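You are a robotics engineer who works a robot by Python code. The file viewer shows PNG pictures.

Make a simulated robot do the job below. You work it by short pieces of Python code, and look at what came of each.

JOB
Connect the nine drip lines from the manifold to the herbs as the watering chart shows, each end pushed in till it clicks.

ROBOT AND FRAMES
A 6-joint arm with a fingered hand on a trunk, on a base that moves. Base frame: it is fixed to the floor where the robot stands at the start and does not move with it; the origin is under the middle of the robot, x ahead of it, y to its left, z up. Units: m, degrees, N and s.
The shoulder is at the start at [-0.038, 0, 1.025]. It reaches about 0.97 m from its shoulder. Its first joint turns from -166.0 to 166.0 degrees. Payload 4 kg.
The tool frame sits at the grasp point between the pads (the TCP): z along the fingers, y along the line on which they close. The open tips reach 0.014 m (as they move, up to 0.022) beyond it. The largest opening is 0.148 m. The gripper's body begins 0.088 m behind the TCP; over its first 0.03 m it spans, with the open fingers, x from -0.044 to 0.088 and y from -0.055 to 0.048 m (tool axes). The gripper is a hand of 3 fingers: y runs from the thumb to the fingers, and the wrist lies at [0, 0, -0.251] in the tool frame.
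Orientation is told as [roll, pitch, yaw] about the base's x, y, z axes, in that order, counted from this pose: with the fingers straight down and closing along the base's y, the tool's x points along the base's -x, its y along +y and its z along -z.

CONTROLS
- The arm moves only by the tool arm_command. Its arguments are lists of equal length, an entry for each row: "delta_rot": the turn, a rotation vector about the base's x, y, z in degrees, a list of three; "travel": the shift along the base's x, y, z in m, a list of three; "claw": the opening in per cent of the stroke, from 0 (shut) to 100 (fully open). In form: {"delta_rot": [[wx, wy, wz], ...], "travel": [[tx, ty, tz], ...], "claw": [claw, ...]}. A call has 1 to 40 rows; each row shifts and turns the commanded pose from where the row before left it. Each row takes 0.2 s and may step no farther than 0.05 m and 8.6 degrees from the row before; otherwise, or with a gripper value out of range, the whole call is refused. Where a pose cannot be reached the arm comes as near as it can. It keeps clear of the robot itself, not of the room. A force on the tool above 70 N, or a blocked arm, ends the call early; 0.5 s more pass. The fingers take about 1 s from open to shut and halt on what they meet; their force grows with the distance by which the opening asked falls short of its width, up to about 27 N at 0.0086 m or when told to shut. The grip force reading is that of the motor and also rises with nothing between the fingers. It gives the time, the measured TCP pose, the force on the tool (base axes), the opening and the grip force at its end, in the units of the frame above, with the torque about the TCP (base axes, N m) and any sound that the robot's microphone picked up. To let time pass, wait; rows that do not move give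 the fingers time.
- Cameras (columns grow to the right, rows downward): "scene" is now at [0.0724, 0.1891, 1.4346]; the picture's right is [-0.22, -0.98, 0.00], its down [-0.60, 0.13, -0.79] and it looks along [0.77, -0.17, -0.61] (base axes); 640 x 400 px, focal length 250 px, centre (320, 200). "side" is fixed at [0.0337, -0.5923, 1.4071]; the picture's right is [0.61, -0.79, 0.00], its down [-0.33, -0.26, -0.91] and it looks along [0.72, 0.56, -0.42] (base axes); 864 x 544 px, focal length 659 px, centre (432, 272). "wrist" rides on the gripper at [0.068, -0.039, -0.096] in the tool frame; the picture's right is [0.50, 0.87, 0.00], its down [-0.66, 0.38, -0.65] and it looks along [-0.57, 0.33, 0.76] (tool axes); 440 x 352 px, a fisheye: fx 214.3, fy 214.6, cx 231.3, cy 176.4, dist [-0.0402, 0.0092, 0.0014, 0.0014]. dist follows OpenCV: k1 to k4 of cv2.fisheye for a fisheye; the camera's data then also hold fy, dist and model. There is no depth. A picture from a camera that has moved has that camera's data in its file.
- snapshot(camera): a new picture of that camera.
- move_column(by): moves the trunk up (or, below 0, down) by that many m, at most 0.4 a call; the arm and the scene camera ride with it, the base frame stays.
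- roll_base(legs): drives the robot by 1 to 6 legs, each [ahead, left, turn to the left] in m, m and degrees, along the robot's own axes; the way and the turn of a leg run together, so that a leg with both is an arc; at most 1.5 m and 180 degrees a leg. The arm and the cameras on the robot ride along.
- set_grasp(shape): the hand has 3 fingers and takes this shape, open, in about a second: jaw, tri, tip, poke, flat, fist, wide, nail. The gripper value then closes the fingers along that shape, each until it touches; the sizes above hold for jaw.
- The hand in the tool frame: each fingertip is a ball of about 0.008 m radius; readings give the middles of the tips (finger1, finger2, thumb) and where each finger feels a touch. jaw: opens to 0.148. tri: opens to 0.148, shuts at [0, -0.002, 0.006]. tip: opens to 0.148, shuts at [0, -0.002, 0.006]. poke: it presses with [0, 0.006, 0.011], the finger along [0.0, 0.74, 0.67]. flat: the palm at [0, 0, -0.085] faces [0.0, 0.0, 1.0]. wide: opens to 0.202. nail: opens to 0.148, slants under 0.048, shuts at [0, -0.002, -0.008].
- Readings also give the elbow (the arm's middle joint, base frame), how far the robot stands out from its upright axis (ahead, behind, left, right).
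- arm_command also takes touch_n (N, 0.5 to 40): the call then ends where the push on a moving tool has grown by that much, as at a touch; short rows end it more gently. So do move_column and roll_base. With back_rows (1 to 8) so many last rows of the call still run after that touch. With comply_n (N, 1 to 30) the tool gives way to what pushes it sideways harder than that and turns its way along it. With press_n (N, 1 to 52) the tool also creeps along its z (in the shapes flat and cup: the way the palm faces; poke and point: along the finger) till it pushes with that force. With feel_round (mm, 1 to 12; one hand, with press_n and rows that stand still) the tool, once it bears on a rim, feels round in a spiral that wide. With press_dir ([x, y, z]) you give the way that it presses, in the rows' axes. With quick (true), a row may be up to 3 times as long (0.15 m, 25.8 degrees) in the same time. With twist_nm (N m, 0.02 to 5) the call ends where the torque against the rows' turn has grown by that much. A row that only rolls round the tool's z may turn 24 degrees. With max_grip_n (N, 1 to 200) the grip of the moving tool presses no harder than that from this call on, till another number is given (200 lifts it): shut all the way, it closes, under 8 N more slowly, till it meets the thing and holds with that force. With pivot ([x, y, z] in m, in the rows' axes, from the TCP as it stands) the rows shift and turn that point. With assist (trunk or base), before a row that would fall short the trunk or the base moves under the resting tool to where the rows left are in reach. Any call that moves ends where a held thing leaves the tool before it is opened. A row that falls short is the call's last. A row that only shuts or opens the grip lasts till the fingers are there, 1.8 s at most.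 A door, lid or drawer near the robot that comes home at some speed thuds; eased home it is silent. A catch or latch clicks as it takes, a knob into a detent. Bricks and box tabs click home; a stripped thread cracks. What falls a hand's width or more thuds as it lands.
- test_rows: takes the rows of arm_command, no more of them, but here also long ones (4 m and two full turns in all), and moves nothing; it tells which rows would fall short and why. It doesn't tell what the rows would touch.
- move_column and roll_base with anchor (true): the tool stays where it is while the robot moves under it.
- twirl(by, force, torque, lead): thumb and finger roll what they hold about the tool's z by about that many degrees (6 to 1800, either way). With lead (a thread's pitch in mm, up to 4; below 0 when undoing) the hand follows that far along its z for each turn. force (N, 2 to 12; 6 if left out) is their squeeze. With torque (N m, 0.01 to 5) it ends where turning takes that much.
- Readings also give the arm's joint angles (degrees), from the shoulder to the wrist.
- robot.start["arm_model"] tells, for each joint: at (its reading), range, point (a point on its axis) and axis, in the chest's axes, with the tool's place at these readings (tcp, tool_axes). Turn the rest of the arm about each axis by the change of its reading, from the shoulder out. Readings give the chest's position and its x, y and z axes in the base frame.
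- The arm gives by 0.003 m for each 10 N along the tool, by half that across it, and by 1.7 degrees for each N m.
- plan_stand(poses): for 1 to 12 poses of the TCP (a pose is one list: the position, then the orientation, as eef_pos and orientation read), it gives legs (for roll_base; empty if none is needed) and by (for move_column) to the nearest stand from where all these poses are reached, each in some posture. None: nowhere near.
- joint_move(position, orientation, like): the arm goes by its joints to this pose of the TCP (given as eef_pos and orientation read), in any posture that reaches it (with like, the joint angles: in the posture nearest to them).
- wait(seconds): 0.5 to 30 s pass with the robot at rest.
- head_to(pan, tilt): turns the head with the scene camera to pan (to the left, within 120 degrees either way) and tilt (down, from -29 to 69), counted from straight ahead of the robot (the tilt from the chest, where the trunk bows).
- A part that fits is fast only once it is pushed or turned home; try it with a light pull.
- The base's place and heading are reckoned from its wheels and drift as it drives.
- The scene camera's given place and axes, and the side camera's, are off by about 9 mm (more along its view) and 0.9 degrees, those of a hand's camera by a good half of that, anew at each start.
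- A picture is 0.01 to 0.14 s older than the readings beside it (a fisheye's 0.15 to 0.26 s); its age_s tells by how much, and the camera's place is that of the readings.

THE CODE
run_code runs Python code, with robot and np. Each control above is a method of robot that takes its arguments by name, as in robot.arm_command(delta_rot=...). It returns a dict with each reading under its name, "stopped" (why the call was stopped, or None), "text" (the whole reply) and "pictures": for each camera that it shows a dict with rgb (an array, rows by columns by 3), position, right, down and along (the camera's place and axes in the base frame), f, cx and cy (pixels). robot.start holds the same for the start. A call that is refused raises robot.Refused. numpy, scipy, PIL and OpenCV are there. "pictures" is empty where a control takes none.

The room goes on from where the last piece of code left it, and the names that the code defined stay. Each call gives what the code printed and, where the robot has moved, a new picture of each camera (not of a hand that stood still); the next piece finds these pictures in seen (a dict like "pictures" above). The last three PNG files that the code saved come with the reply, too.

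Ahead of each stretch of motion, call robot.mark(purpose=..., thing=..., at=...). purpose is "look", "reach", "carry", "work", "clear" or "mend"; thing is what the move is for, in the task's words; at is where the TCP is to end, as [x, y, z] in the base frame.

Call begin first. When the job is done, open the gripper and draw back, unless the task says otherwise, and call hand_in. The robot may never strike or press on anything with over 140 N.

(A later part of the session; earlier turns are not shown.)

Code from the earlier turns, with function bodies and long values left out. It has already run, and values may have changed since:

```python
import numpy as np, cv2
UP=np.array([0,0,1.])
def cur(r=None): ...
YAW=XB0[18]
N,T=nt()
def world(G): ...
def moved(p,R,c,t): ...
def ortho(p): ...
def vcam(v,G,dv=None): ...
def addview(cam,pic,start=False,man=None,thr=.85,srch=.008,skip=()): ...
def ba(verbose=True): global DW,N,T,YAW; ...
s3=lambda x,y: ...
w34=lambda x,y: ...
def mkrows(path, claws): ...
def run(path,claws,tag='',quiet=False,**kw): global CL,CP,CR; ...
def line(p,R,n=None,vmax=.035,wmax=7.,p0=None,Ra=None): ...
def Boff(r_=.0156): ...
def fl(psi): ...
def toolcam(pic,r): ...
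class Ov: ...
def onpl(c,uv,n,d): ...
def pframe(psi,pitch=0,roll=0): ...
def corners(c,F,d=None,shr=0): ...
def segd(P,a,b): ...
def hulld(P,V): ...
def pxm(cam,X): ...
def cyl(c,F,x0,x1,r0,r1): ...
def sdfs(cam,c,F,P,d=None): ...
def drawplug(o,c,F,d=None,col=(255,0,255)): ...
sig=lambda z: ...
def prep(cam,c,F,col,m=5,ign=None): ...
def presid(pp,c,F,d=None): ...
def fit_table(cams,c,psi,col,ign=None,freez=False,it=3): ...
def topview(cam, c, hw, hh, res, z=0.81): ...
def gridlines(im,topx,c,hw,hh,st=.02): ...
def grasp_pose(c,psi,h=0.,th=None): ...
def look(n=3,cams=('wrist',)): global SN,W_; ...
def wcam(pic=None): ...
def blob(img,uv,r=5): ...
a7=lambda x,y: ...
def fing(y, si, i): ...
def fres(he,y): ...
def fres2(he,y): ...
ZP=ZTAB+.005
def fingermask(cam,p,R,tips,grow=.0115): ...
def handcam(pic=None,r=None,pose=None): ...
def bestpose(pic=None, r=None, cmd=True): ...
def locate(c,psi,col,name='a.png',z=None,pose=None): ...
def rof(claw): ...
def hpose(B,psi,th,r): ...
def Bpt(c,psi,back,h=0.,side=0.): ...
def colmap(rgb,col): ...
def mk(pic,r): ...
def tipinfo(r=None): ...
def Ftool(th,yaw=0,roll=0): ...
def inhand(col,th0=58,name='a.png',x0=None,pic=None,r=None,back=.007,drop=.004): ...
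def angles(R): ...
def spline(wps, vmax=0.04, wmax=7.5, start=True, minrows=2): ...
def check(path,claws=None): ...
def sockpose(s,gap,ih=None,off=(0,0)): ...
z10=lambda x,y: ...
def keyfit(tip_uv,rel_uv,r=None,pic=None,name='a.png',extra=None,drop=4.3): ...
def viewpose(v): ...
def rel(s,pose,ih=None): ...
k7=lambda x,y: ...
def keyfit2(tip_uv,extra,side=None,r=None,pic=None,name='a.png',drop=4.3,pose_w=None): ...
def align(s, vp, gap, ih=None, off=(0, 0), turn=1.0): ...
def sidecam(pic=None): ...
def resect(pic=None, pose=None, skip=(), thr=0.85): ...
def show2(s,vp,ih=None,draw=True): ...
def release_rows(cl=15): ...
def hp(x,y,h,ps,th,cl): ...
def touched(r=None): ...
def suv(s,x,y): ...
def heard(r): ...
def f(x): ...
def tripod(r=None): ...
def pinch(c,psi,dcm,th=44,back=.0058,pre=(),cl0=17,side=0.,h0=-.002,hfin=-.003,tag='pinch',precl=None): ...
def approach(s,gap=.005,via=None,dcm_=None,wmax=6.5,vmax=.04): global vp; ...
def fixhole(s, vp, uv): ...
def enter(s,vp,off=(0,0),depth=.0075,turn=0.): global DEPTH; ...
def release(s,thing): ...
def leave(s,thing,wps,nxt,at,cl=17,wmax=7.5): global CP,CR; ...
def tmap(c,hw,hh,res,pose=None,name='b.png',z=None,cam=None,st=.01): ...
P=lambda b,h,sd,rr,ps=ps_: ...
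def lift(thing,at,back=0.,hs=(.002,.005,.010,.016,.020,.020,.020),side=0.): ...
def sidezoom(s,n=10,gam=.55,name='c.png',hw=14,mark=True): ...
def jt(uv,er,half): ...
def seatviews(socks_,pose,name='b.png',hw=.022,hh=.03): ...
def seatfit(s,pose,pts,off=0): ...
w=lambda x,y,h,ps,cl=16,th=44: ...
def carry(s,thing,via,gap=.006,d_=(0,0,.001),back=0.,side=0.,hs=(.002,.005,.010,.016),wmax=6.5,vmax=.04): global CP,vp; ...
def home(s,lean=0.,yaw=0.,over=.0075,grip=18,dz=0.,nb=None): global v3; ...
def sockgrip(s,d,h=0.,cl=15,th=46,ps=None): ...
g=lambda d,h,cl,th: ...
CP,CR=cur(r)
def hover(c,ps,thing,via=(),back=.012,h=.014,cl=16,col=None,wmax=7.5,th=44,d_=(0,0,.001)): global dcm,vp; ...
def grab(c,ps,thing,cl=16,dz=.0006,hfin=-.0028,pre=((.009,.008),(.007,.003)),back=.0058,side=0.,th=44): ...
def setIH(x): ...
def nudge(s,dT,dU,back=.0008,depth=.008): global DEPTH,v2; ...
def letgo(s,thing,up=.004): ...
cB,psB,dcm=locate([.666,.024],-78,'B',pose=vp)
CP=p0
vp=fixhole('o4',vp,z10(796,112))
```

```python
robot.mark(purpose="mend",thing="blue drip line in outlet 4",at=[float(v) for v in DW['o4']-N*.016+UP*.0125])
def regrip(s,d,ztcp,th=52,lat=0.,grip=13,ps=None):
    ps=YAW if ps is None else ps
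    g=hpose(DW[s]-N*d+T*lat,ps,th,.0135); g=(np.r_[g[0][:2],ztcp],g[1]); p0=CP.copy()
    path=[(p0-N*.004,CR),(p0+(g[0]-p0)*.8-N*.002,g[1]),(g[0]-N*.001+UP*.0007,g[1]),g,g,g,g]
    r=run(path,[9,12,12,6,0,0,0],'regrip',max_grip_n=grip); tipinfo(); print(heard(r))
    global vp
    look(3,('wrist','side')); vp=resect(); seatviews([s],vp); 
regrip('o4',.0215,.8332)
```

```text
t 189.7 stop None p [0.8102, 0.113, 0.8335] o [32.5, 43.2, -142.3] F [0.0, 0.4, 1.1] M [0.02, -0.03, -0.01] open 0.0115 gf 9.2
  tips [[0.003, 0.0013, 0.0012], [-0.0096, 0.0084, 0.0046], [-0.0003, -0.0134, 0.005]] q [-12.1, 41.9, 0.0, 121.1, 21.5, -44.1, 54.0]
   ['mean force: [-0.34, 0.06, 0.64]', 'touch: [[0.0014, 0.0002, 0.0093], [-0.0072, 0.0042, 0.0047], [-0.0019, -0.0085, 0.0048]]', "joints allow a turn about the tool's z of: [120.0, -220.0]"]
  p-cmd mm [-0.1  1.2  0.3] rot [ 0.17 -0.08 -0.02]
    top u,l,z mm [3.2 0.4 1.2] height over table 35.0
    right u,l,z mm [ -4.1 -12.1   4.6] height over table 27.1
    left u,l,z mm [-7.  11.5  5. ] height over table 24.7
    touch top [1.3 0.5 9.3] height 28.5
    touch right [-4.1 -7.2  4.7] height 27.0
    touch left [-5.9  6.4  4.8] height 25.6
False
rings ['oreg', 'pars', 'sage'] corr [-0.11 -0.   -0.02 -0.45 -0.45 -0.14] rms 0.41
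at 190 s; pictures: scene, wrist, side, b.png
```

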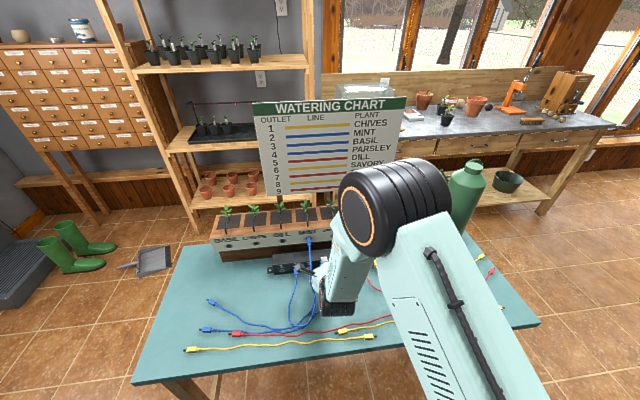

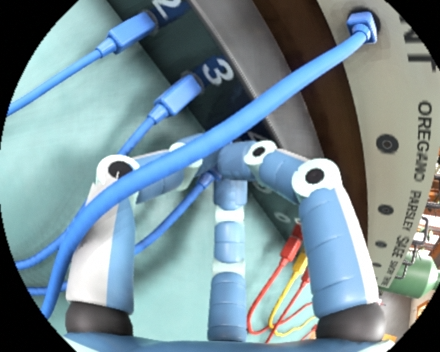

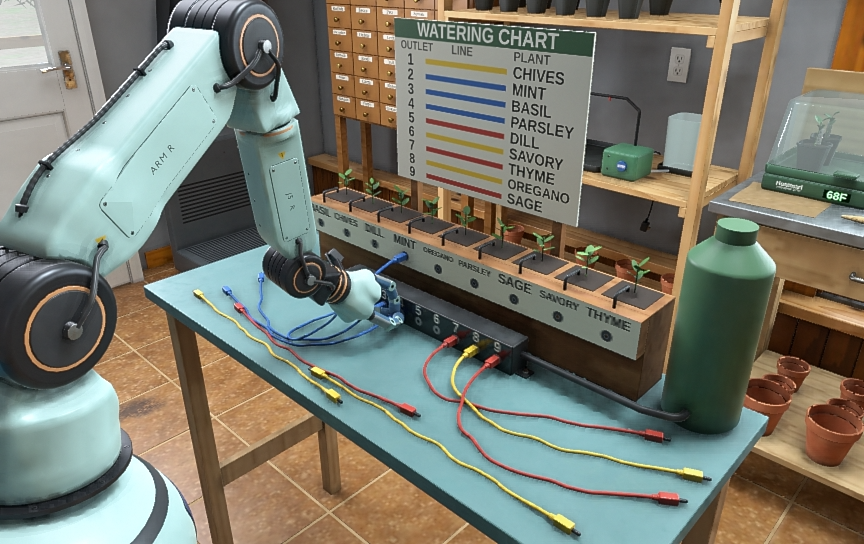

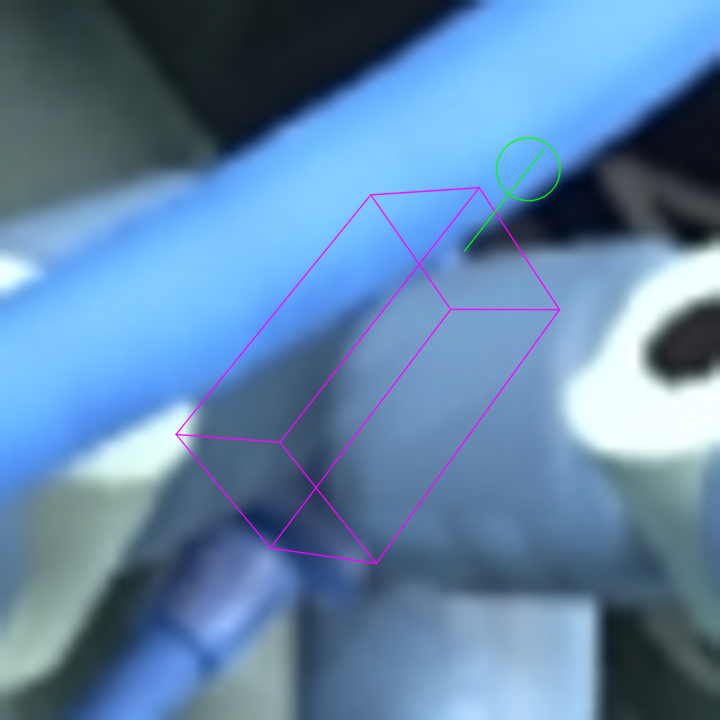

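```python
def push(s,d,dz=0.,dT=0.,grip=18):
    global vp
    p0=CP.copy(); path=[(p0+N*d*k+(UP*dz+T*dT)*min(1,2*k),CR) for k in (.15,.35,.6,.85,1.)]
    r=run(path,[0]*len(path),'home',max_grip_n=grip); tipinfo(); print('HEARD',heard(r))
    look(3,('wrist',)); vp=resect(); seatviews([s],vp)
robot.mark(purpose="work",thing="blue drip line into outlet 4",at=[float(v) for v in cur()[0]+N*.005])
push('o4',.0105,dT=.0005)
```

```text
t 191.0 stop None p [0.8161, 0.113, 0.8354] o [32.5, 43.0, -142.1] F [-10.7, 2.3, 4.6] M [0.01, -0.04, 0.02] open 0.0116 gf 17.9
  tips [[0.0025, 0.0008, -0.0003], [-0.0089, 0.0078, 0.0052], [0.0005, -0.0124, 0.0047]] q [-11.8, 42.1, 0.0, 119.9, 21.5, -43.0, 53.5]
   ['touch: [[-0.001, 0.0012, 0.0095], [-0.0069, 0.0026, 0.0052], [-0.0023, -0.0079, 0.0043]]', "joints allow a turn about the tool's z of: [120.0, -220.0]", 'heard: snap']
  p-cmd mm [-4.6  2.7  2.2] rot [0.05 0.08 0.18]
    top u,l,z mm [ 2.6  0.6 -0.3] height over table 37.3
    right u,l,z mm [ -3.8 -11.2   5.2] height over table 28.9
    left u,l,z mm [-5.8 11.   4.7] height over table 27.7
    touch top [-0.3 -1.5  9.5] height 29.0
    touch right [-4.7 -5.7  5.2] height 28.2
    touch left [-5.9  5.7  4.3] height 27.8
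HEARD snap
rings ['oreg', 'pars', 'sage'] corr [-0.08  0.   -0.08 -1.35 -0.71 -1.12] rms 0.79
at 191 s; pictures: scene, wrist, side, b.png
```

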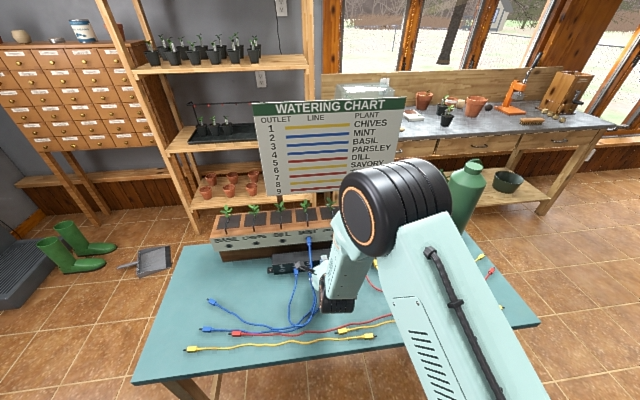

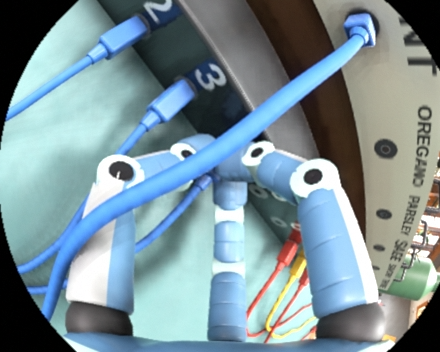

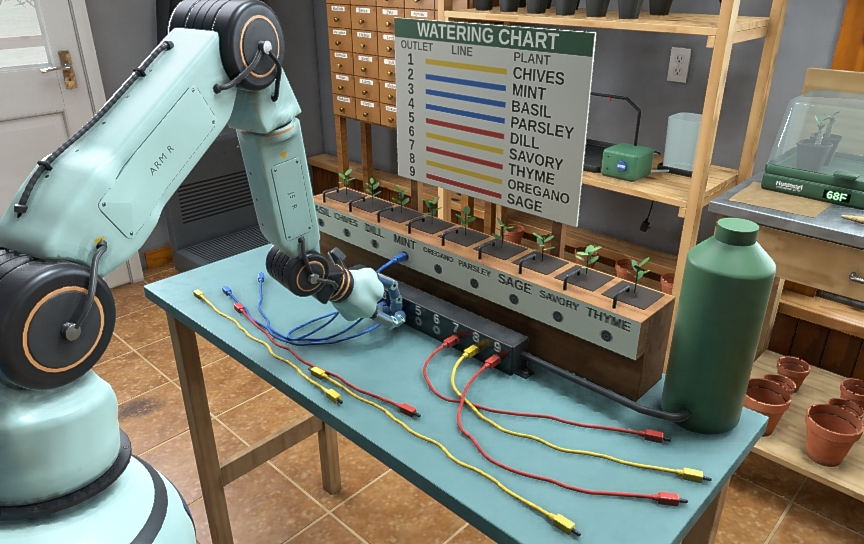

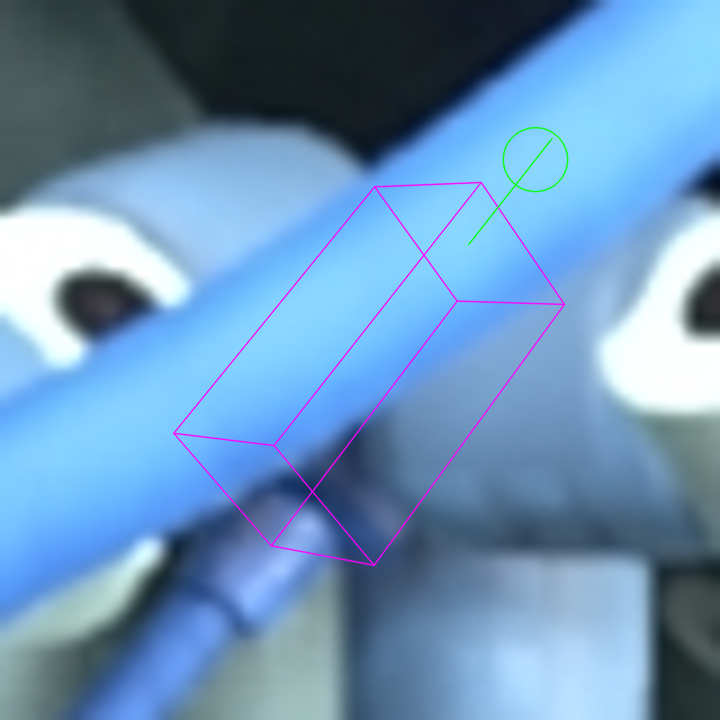

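```python
letgo('o4',"blue drip line")
cR,psR=hover(np.array([.6345,-.071,ZP]),-90,"red drip line end",via=[(CP+T*.03-N*.012+UP*.008,YAW-3,50),(np.array([.72,.0,.87]),-45,45)],col='R',cl=15)
```

```text
released None [1.7, 0.0, 0.4] False
15 rows: every row is in reach
fingertips at the last pose, as now bent (base frame): [[0.636, -0.08, 0.846], [0.618, -0.057, 0.824], [0.653, -0.058, 0.824]]
  qmin [-12.  32.   0. 119.  22. -49.  40.] qmax [ -9.  38.   0. 129. 112. -39.  54.] max step [ 2.  2.  0.  2. 10.  1.  3.]
t 195.7 stop None p [0.6362, -0.0603, 0.8357] o [25.5, 36.8, 128.6] F [0.2, -0.5, -0.4] M [0.03, -0.02, 0.0] open 0.0222 gf 0.1
  tips [[0.0171, 0.0092, 0.0059], [-0.0151, 0.0091, 0.0049], [0.0001, -0.0188, 0.0057]] q [-9.3, 38.3, 0.0, 119.2, 112.1, -49.0, 41.5]
   ['mean force: [-0.09, -0.01, -0.05]', "joints allow a turn about the tool's z of: [130.0, -210.0]"]
  p-cmd mm [ 1.7  1.4 -0.2] rot [ 0.28 -0.06  0.01]
rings [] corr [0. 0. 0. 0. 0. 0.] rms 0.0
plug [ 0.6337 -0.0745  0.8053] -87.1 err 0.076 cmd-pose mm [-0.9 -0.7  0.1]
at 196 s; pictures: scene, wrist, side, a.png, b.png
```

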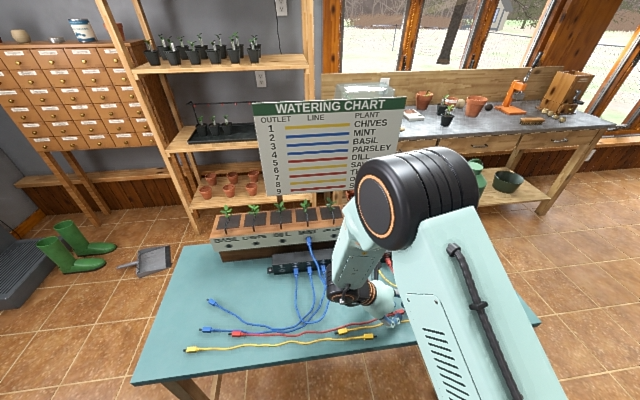

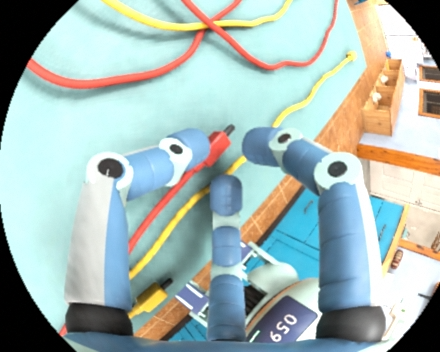

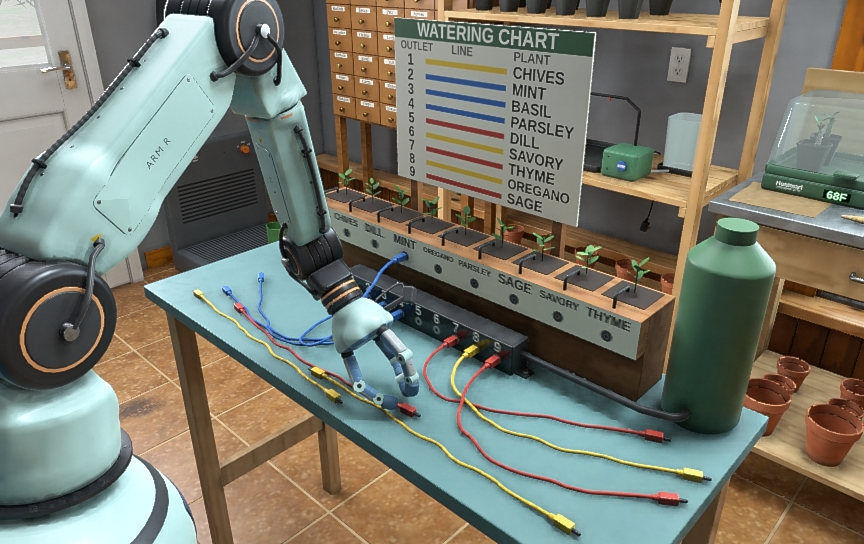

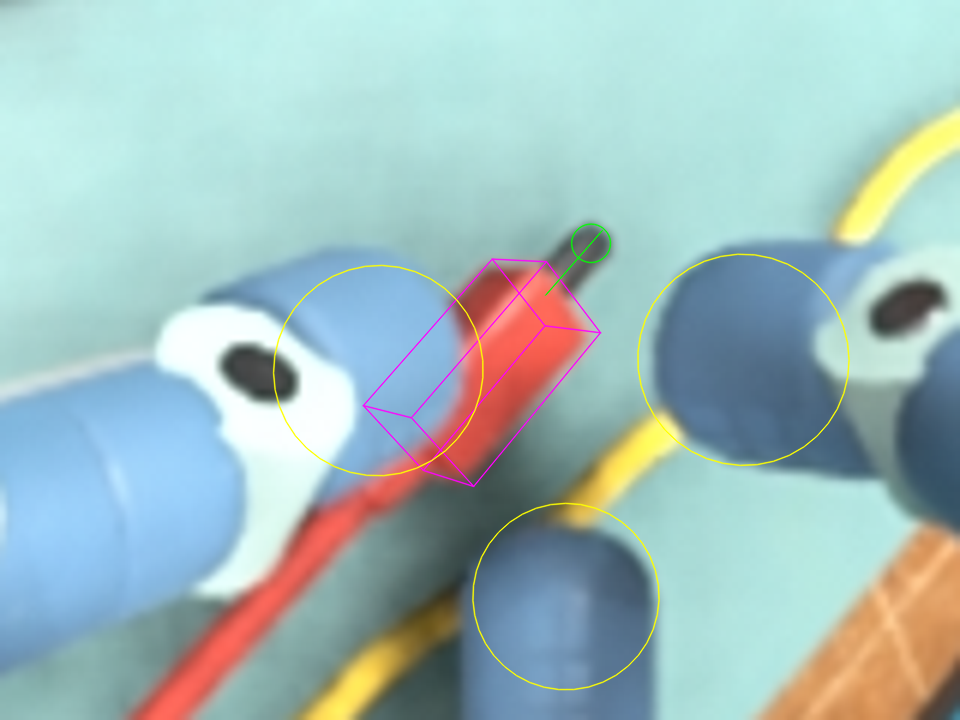

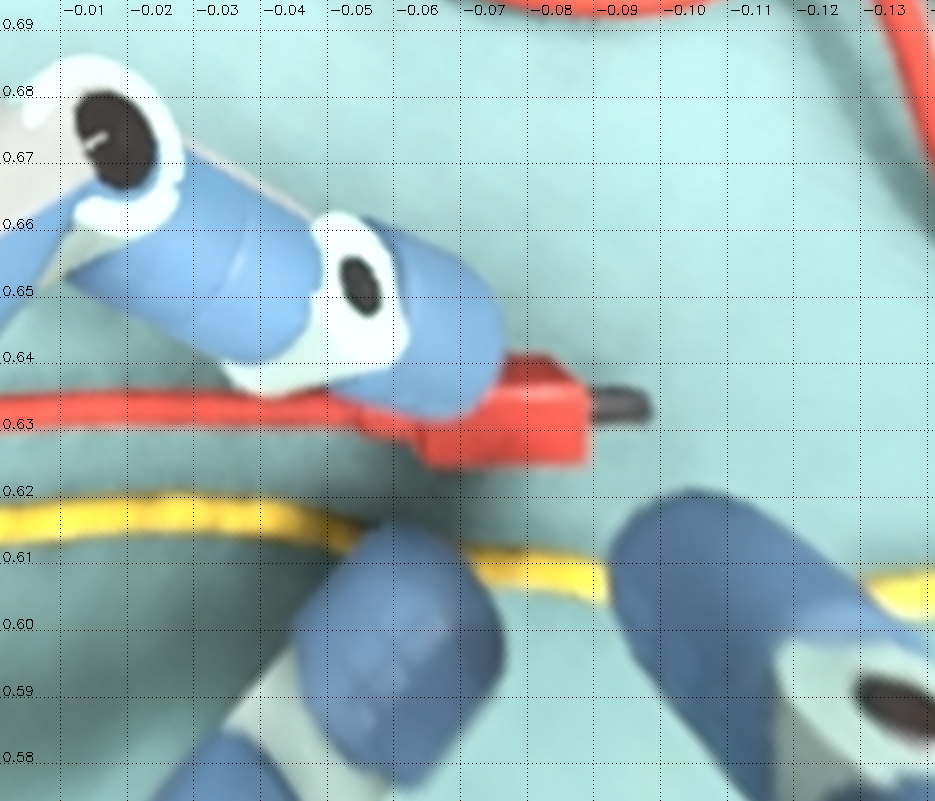

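```python
def grab2(c,ps,thing,shift,cl=14,dz=.0004,hfin=-.0028,back=.005,hn=.0025,dps=0.):
    # come down, push the plug sideways by shift (left positive) with one tip, centre and close
    d=dcm+UP*dz; f_,l_=fl(ps); sg=np.sign(shift); gap=rof(cl)*.866-.01365
    c2=c+l_*shift; ps2=ps+dps
    robot.mark(purpose="reach",thing=thing,at=[float(v) for v in hpose(Bpt(c2,ps2,back,-.003),ps2,44,.0162)[0]])
    P=lambda b,h,s,p=ps: hpose(Bpt(c,ps,b,h,s)+d,p,44,rof(cl))
    pre=[P(back+.003,.008,0),P(back,hn+.001,0),P(back,hn,(shift+sg*gap)*.5,ps+dps/2),P(back,min(hn,.001),shift+sg*gap,ps2)]
    ok=pinch(c2,ps2,d,pre=pre,cl0=cl,hfin=hfin,back=back); print(ok)
    look(3,('wrist',)); Ov(handcam(),(165,115,275,205),10).save('a.png'); return ok
ok=grab2(cR,psR,"red drip line end",.005,dps=1.5)
```

```text
t 199.0 stop None p [0.6382, -0.0697, 0.8171] o [25.8, 36.9, 133.1] F [-0.3, 0.7, 1.1] M [-0.01, -0.02, 0.0] open 0.0158 gf 8.1
  tips [[0.0062, 0.0037, 0.0019], [-0.0098, 0.0089, 0.0045], [0.0005, -0.0137, 0.0036]] q [-8.2, 40.6, 0.0, 120.4, 104.4, -46.9, 45.2]
   ['mean force: [0.55, 0.13, 3.07]', 'touch: [[0.0011, 0.006, 0.0094], [-0.0078, 0.0035, 0.0039], [-0.0035, -0.0097, 0.0068]]', "joints allow a turn about the tool's z of: [120.0, -210.0]"]
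  p-cmd mm [ 0.6  1.9 -0.4] rot [ 0.05  0.07 -0.11]
    top u,l,z mm [ 7.2 -0.1  1.9] height over table 20.4
    right u,l,z mm [ -4.  -12.6   4.5] height over table 10.8
    left u,l,z mm [-6.4 12.1  3.6] height over table 9.7
    touch top [ 4.  -4.6  9.4] height 12.8
    touch right [-5.  -6.9  3.9] height 10.5
    touch left [-7.9  6.7  6.8] height 6.4
gf 6.9 F [0.1, 0.5, 0.7] open 0.0156
    top u,l,z mm [ 5.3 -0.3  1.4] height over table 20.3
    right u,l,z mm [ -4.  -12.6   4.5] height over table 11.6
    left u,l,z mm [-5.7 10.5  4.5] height over table 10.4
    touch top [ 2.5 -4.8  9.8] height 12.3
    touch right [-4.6 -6.5  3.3] height 12.0
    touch left [-5.1  4.2  3. ] height 11.9
True
at 200 s; pictures: scene, wrist, side, a.png
```

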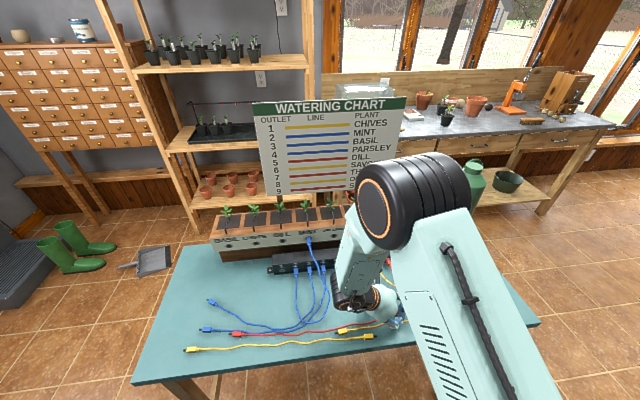

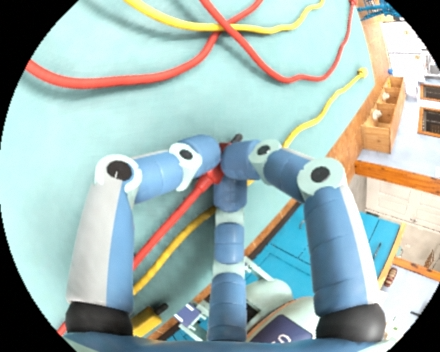

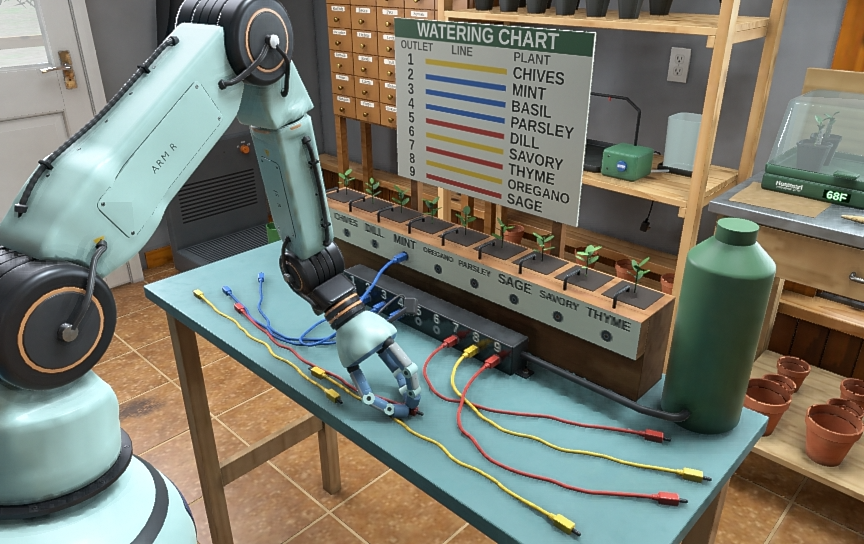

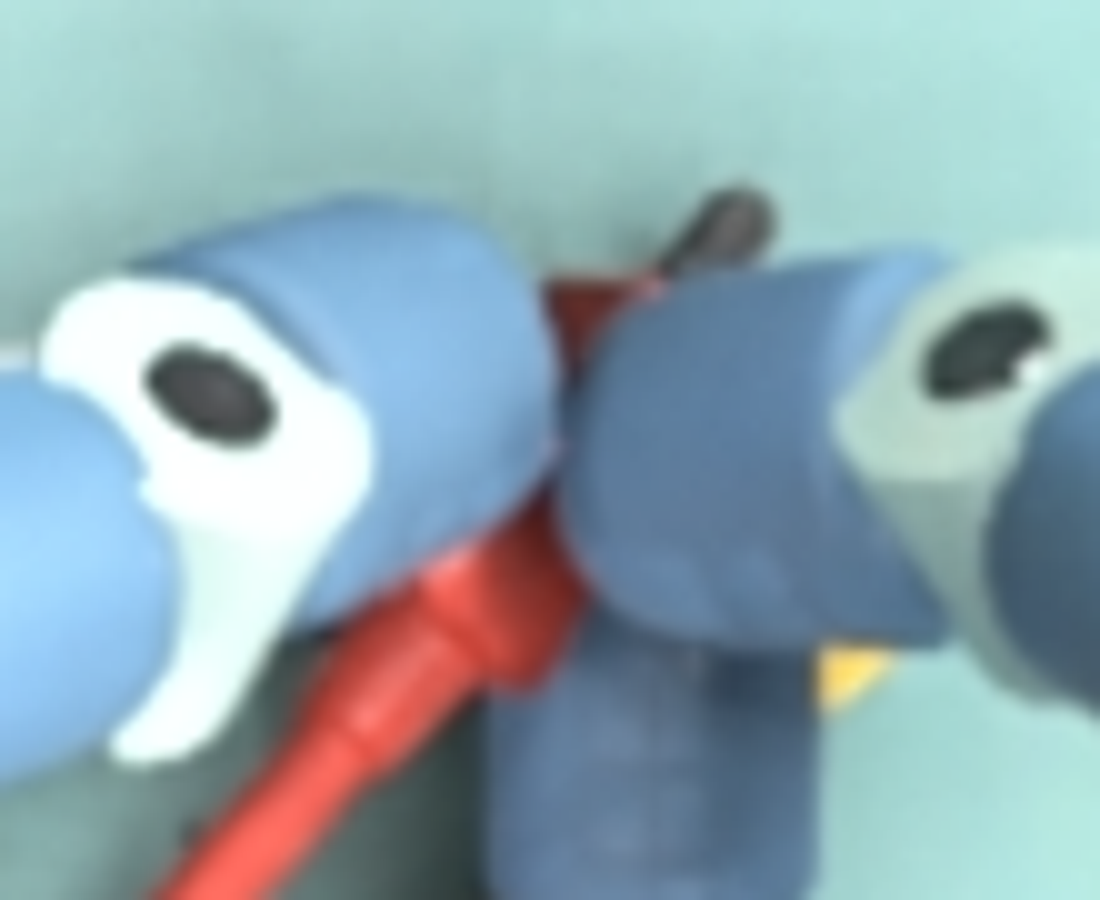

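```python
IH=keyfit2(z10(738,221),[((1,1,1),z10(648,288)),((1,1,-1),z10(555,288)),((-1,-1,1),z10(522,678)),((-1,1,1),z10(428,580))],name='c.png',drop=4.5)
x=IH['x'].copy(); IH=setIH([45,x[1]*.6,0,x[3],-1,-4.8])
carry('o5',"red drip line to outlet 5",lambda pg,ps,th:[(np.array([.67,-.04,.85]),-65,44),(np.array([.725,.02,.853]),-30,th),(np.array([.765,.06,.843]),ps-3,th)],d_=(.0005,-.0005,.001))
```

```text
in hand: th,yaw,roll,fwd,left,up [45.   4.2 -1.4  4.3 -0.6 -5.7] sd [1.5 1.2 3.5 0.4 0.4 0.8] res [-0.2  0.6  0.5 -0.6  0.2 -1.4  0.8  0.9 -0.6 -0.1 -0.3  0.8 -0.2 -0.4  0.2 -0.8] tip u,l,z [10.4  0.2 27.8]
19 rows: every row is in reach
fingertips at the last pose, as now bent (base frame): [[0.802, 0.07, 0.836], [0.795, 0.058, 0.827], [0.797, 0.081, 0.826]]
  qmin [-11.  33.   0. 121.  20. -47.  43.] qmax [ -7.  40.   0. 131. 105. -35.  54.] max step [1. 2. 0. 4. 8. 2. 1.]
t 203.9 stop None p [0.7974, 0.0716, 0.8313] o [26.3, 37.8, -148.8] F [-0.5, 0.0, -0.7] M [0.0, -0.02, -0.02] open 0.0142 gf 4.4
  tips [[0.0082, 0.005, 0.0028], [-0.0101, 0.0095, 0.0047], [-0.0009, -0.0131, 0.0058]] q [-7.1, 38.4, 0.0, 122.1, 20.3, -34.6, 53.4]
   ['mean force: [-0.1, 0.12, -0.5]', 'touch: [-, [-0.0079, 0.0025, 0.0054], [-0.003, -0.0075, 0.005]]', "joints allow a turn about the tool's z of: [120.0, -220.0]"]
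  p-cmd mm [ 1.4  1.9 -1.9] rot [ 0.2   0.08 -0.  ]
    top u,l,z mm [ 9.6 -0.2  2.8] height over table 35.8
    right u,l,z mm [ -4.  -13.3   4.7] height over table 24.8
    left u,l,z mm [-7.3 10.9  5.8] height over table 21.8
    touch right [-5.6 -6.1  5.4] height 23.2
    touch left [-6.3  5.   5. ] height 23.0
rings ['oreg', 'pars', 'sage', 'savory', 'thyme'] corr [-0.22 -0.05 -0.05 -0.55 -1.04  1.23] rms 0.69
o5 tip: gap 5.4 right -0.0 up 0.6 mm; axis right 0.0 up 0.0 deg
wrist origin (185, 95) x10; side origin (np.int64(387), np.int64(300)) x20 from column 900
at 204 s; pictures: scene, wrist, side, b.png, a.png, c.png
```

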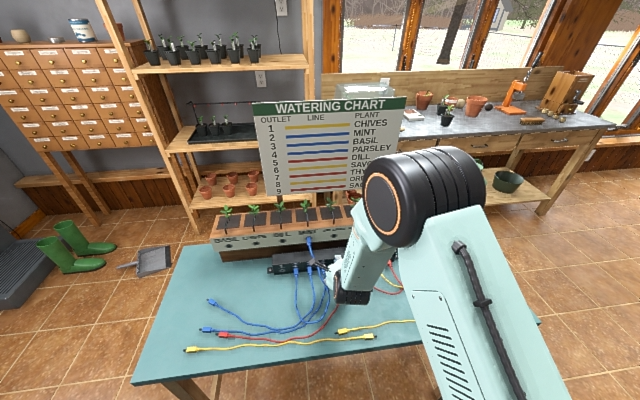

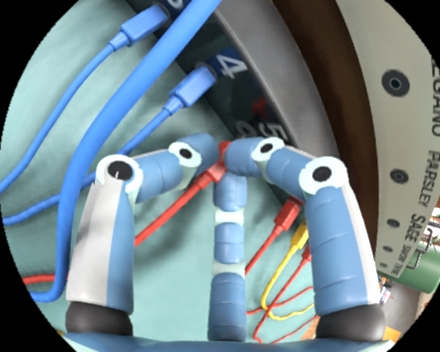

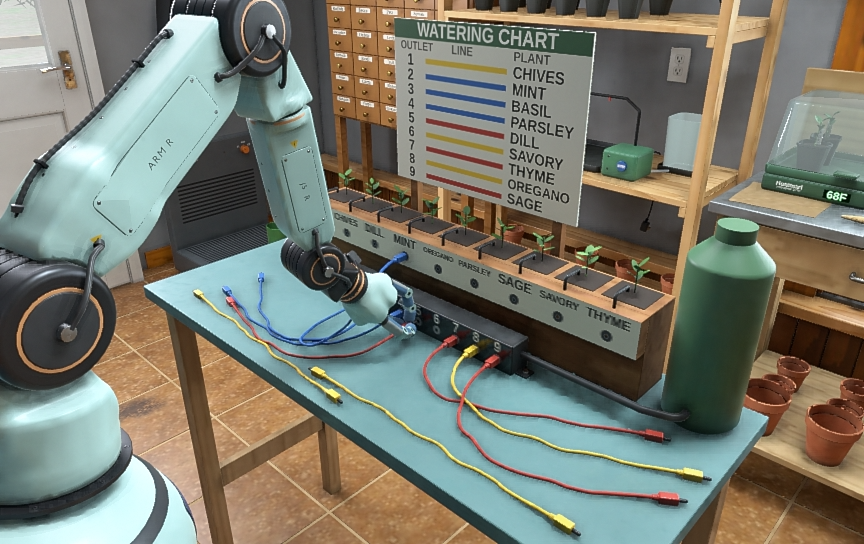

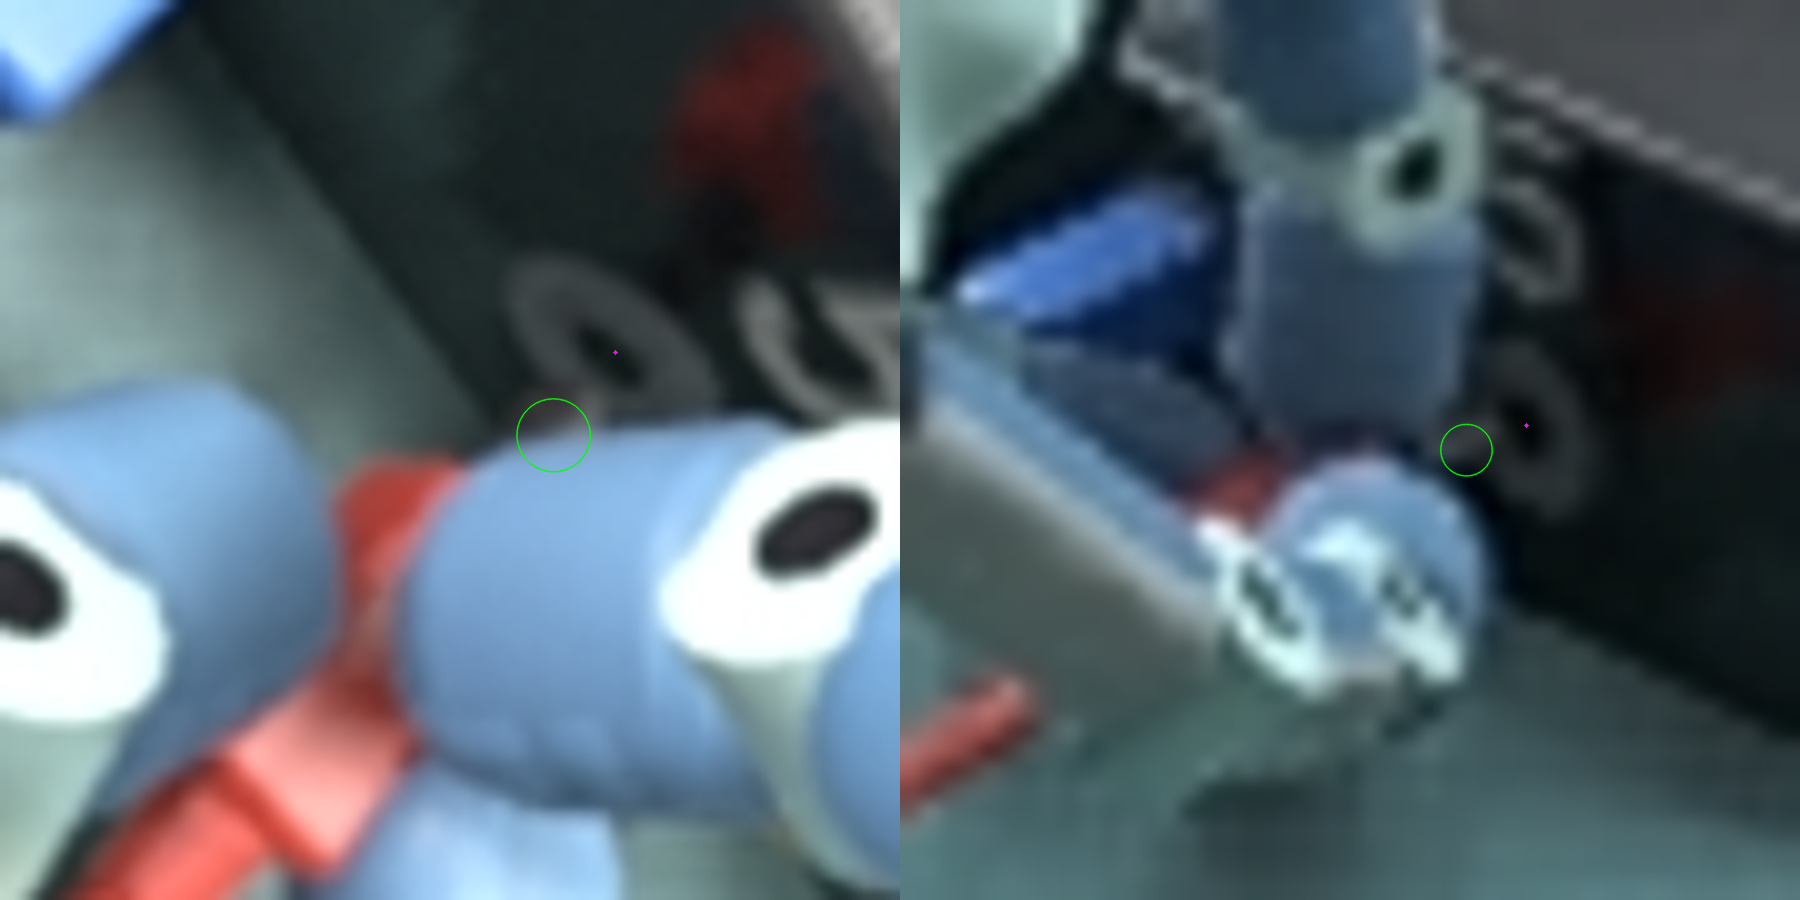

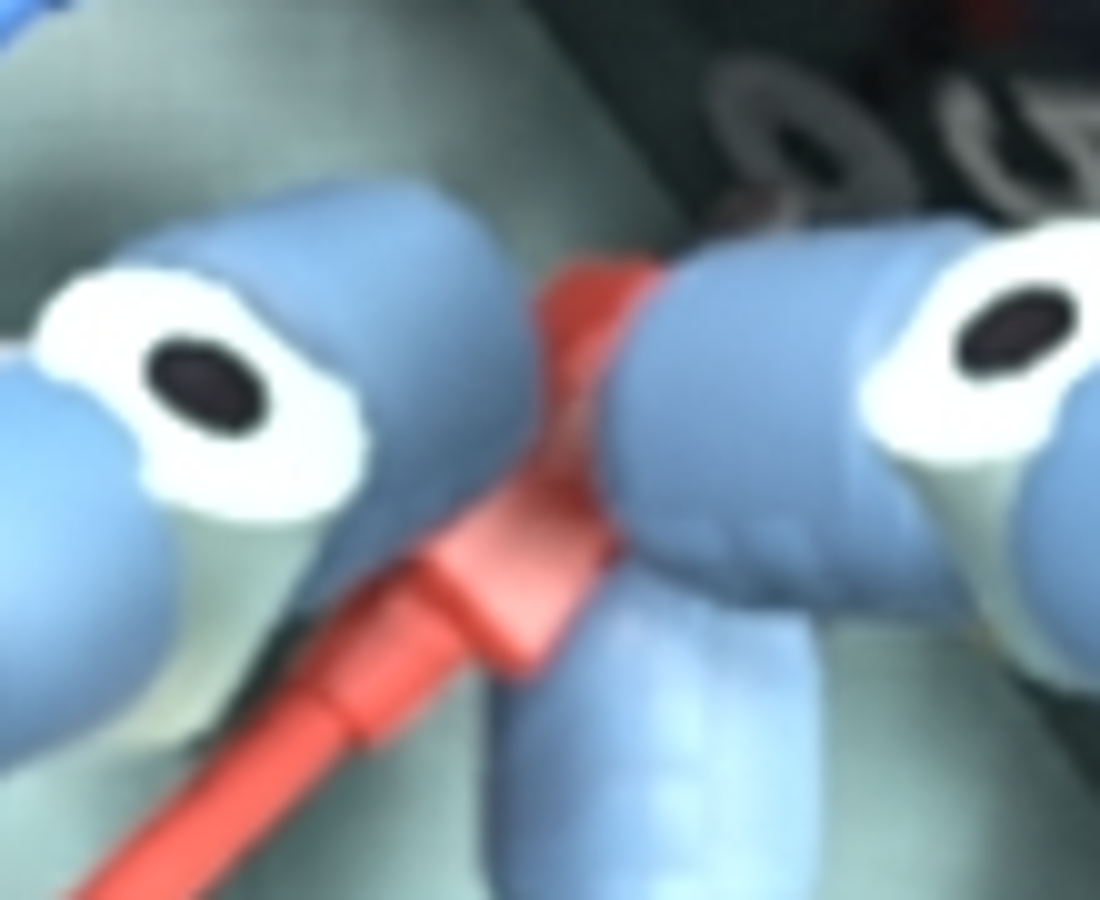

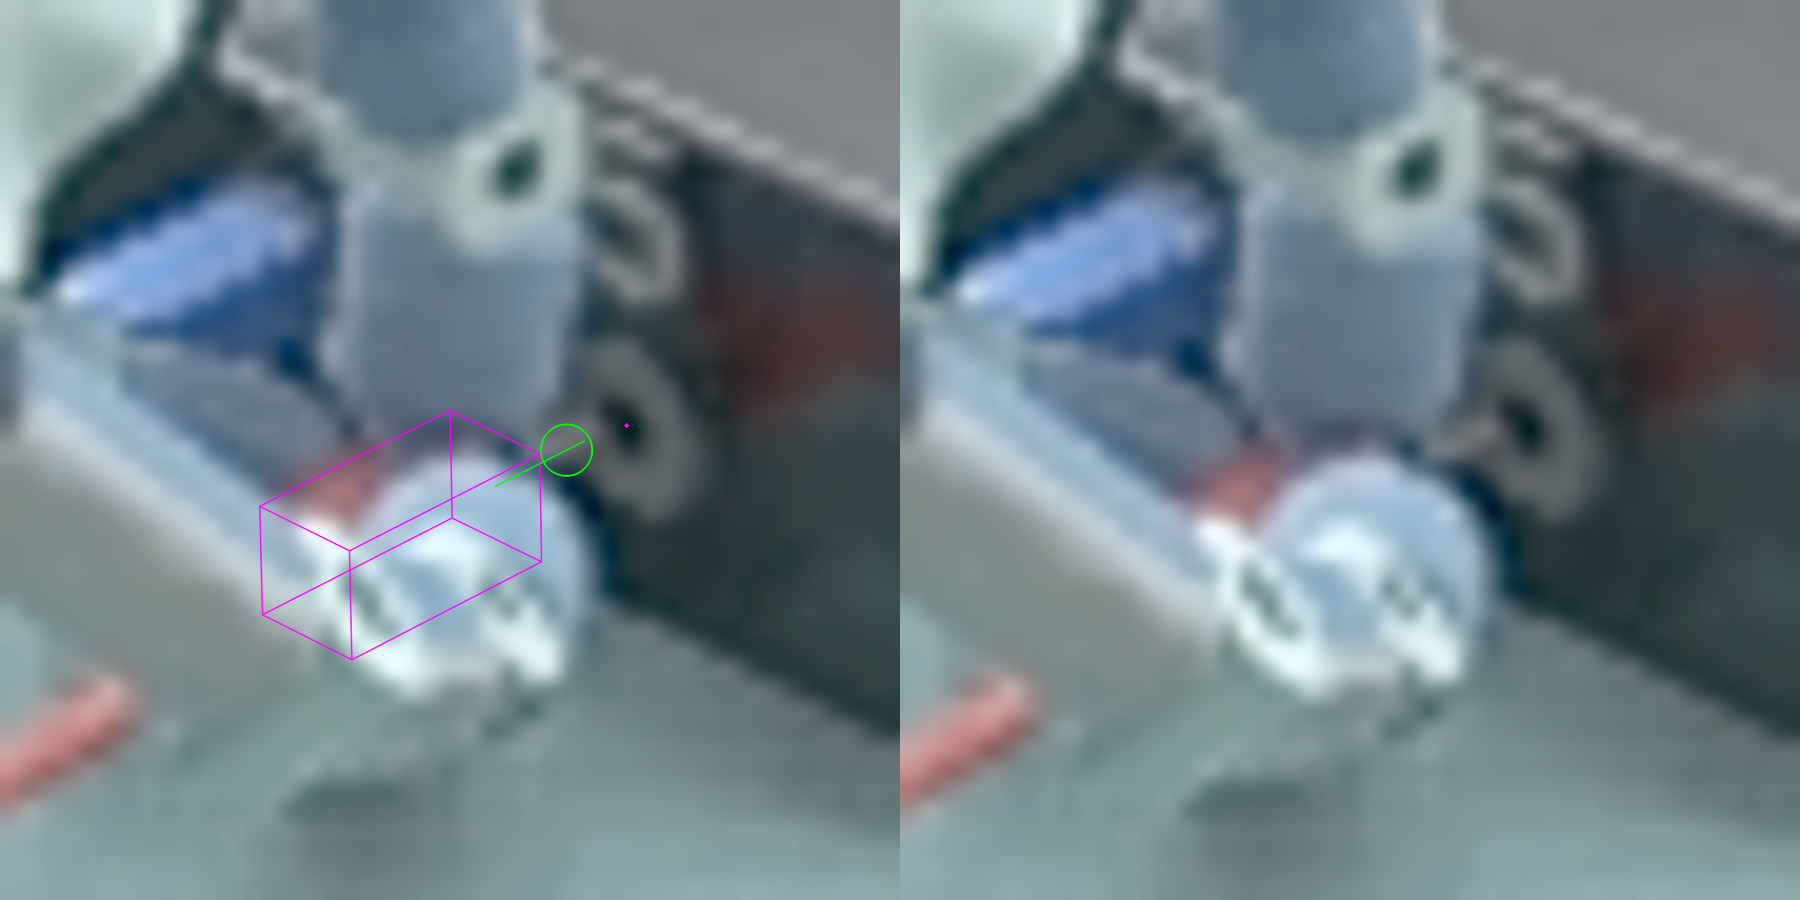

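```python
vp=fixhole('o5',vp,z10(811,154))
IH=keyfit2(z10(765,220),[((1,1,1),z10(668,274)),((1,1,-1),z10(570,268)),((-1,-1,1),z10(524,668)),((-1,1,1),z10(428,560))],side=suv('o5',1478,432),pose_w=vp,drop=4,name='c.png')
rel('o5',vp)
```

```text
hole shift mm [ 0.2  -0.09  0.18]
in hand: th,yaw,roll,fwd,left,up [41.7  2.6 -1.2  5.2 -0.5 -4.9] sd [1.4 1.1 3.6 0.3 0.4 0.7] res [-0.2 -0.  -0.4  0.8  0.4  0.2  1.1 -0.6  0.5  0.5 -0.4  0.1 -0.4  0.5 -0.2 -0.3  0.5 -0.6] tip u,l,z [12.1 -0.5 27.6]
o5 tip: gap 4.1 right -0.3 up 1.2 mm; axis right -0.1 up 3.4 deg
at 204 s; pictures: c.png
```

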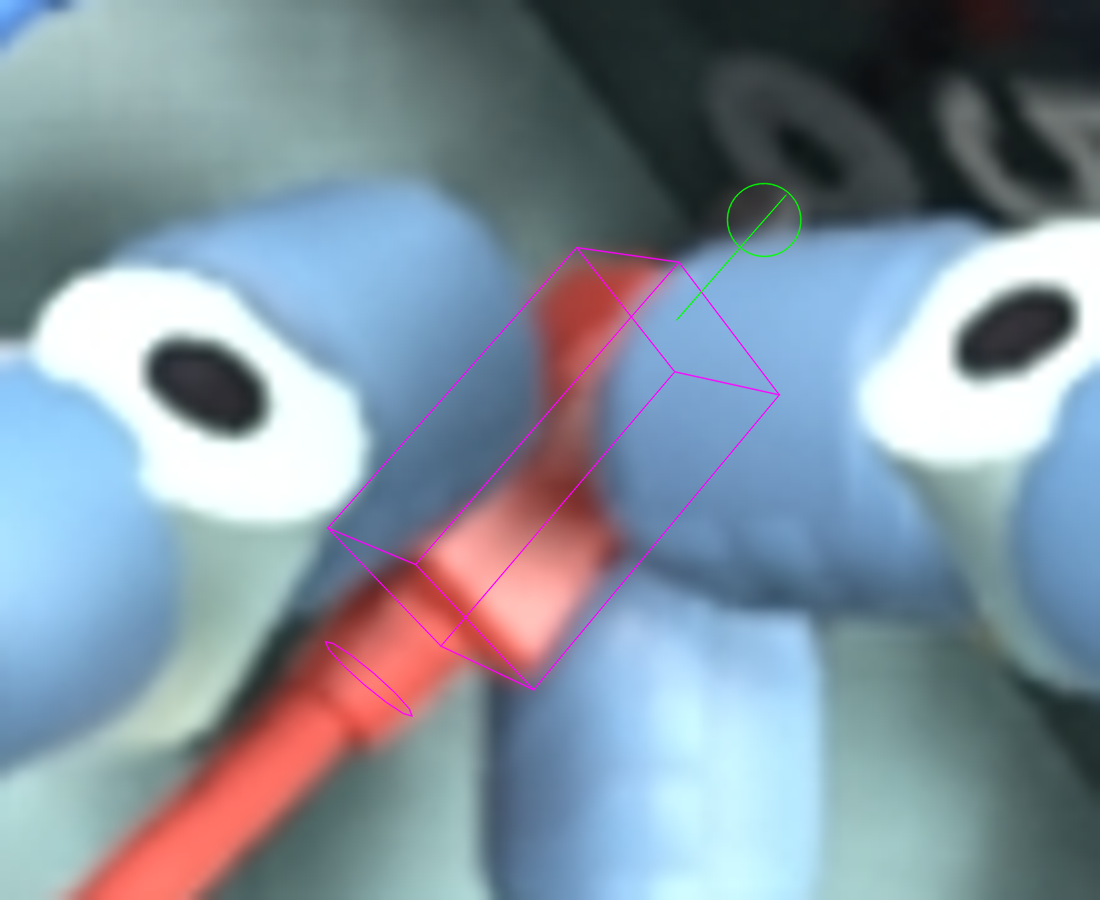

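```python
robot.mark(purpose="work",thing="red drip line into outlet 5",at=[float(v) for v in vp[0]+N*.0155])
v2=enter('o5',vp,off=(0,-.0001))
```

```text
t 205.9 stop stopped in row 6: the force on the tool changed by as much as was asked; the commanded pose now lies on the row's line, as far along as the tool got p [0.8051, 0.068, 0.8319] o [26.4, 38.0, -148.7] F [-1.3, 0.7, 1.5] M [-0.01, -0.03, 0.02] open 0.0133 gf 7.3
  tips [[0.0059, 0.0032, 0.002], [-0.0097, 0.007, 0.0048], [-0.0009, -0.0131, 0.0058]] q [-6.8, 39.0, 0.0, 120.4, 20.4, -33.5, 52.9]
   ['touch: [[0.0007, 0.0062, 0.0107], [-0.0062, 0.0027, 0.0046], [-0.003, -0.0082, 0.0057]]', "joints allow a turn about the tool's z of: [120.0, -220.0]", "stopped in row 6: the force on the tool changed by as much as was asked; the commanded pose now lies on the row's line, as far along as the tool got"]
  p-cmd mm [-2.4 -0.3 -0. ] rot [ 0.24 -0.14  0.04]
    top u,l,z mm [6.7 0.2 2. ] height over table 34.9
    right u,l,z mm [ -4.9 -10.9   4.8] height over table 24.7
    left u,l,z mm [-7.3 10.9  5.8] height over table 22.4
    touch top [ 3.7 -5.  10.7] height 26.7
    touch right [-4.  -5.4  4.6] height 25.5
    touch left [-6.7  5.6  5.7] height 22.9
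rings ['oreg', 'pars', 'sage', 'savory', 'thyme'] corr [-0.17  0.02 -0.04  0.01  0.28 -0.11] rms 0.34
o5 tip: gap -5.0 right -0.1 up -0.2 mm; axis right -0.0 up 3.5 deg
at 206 s; pictures: scene, wrist, side, a.png
```

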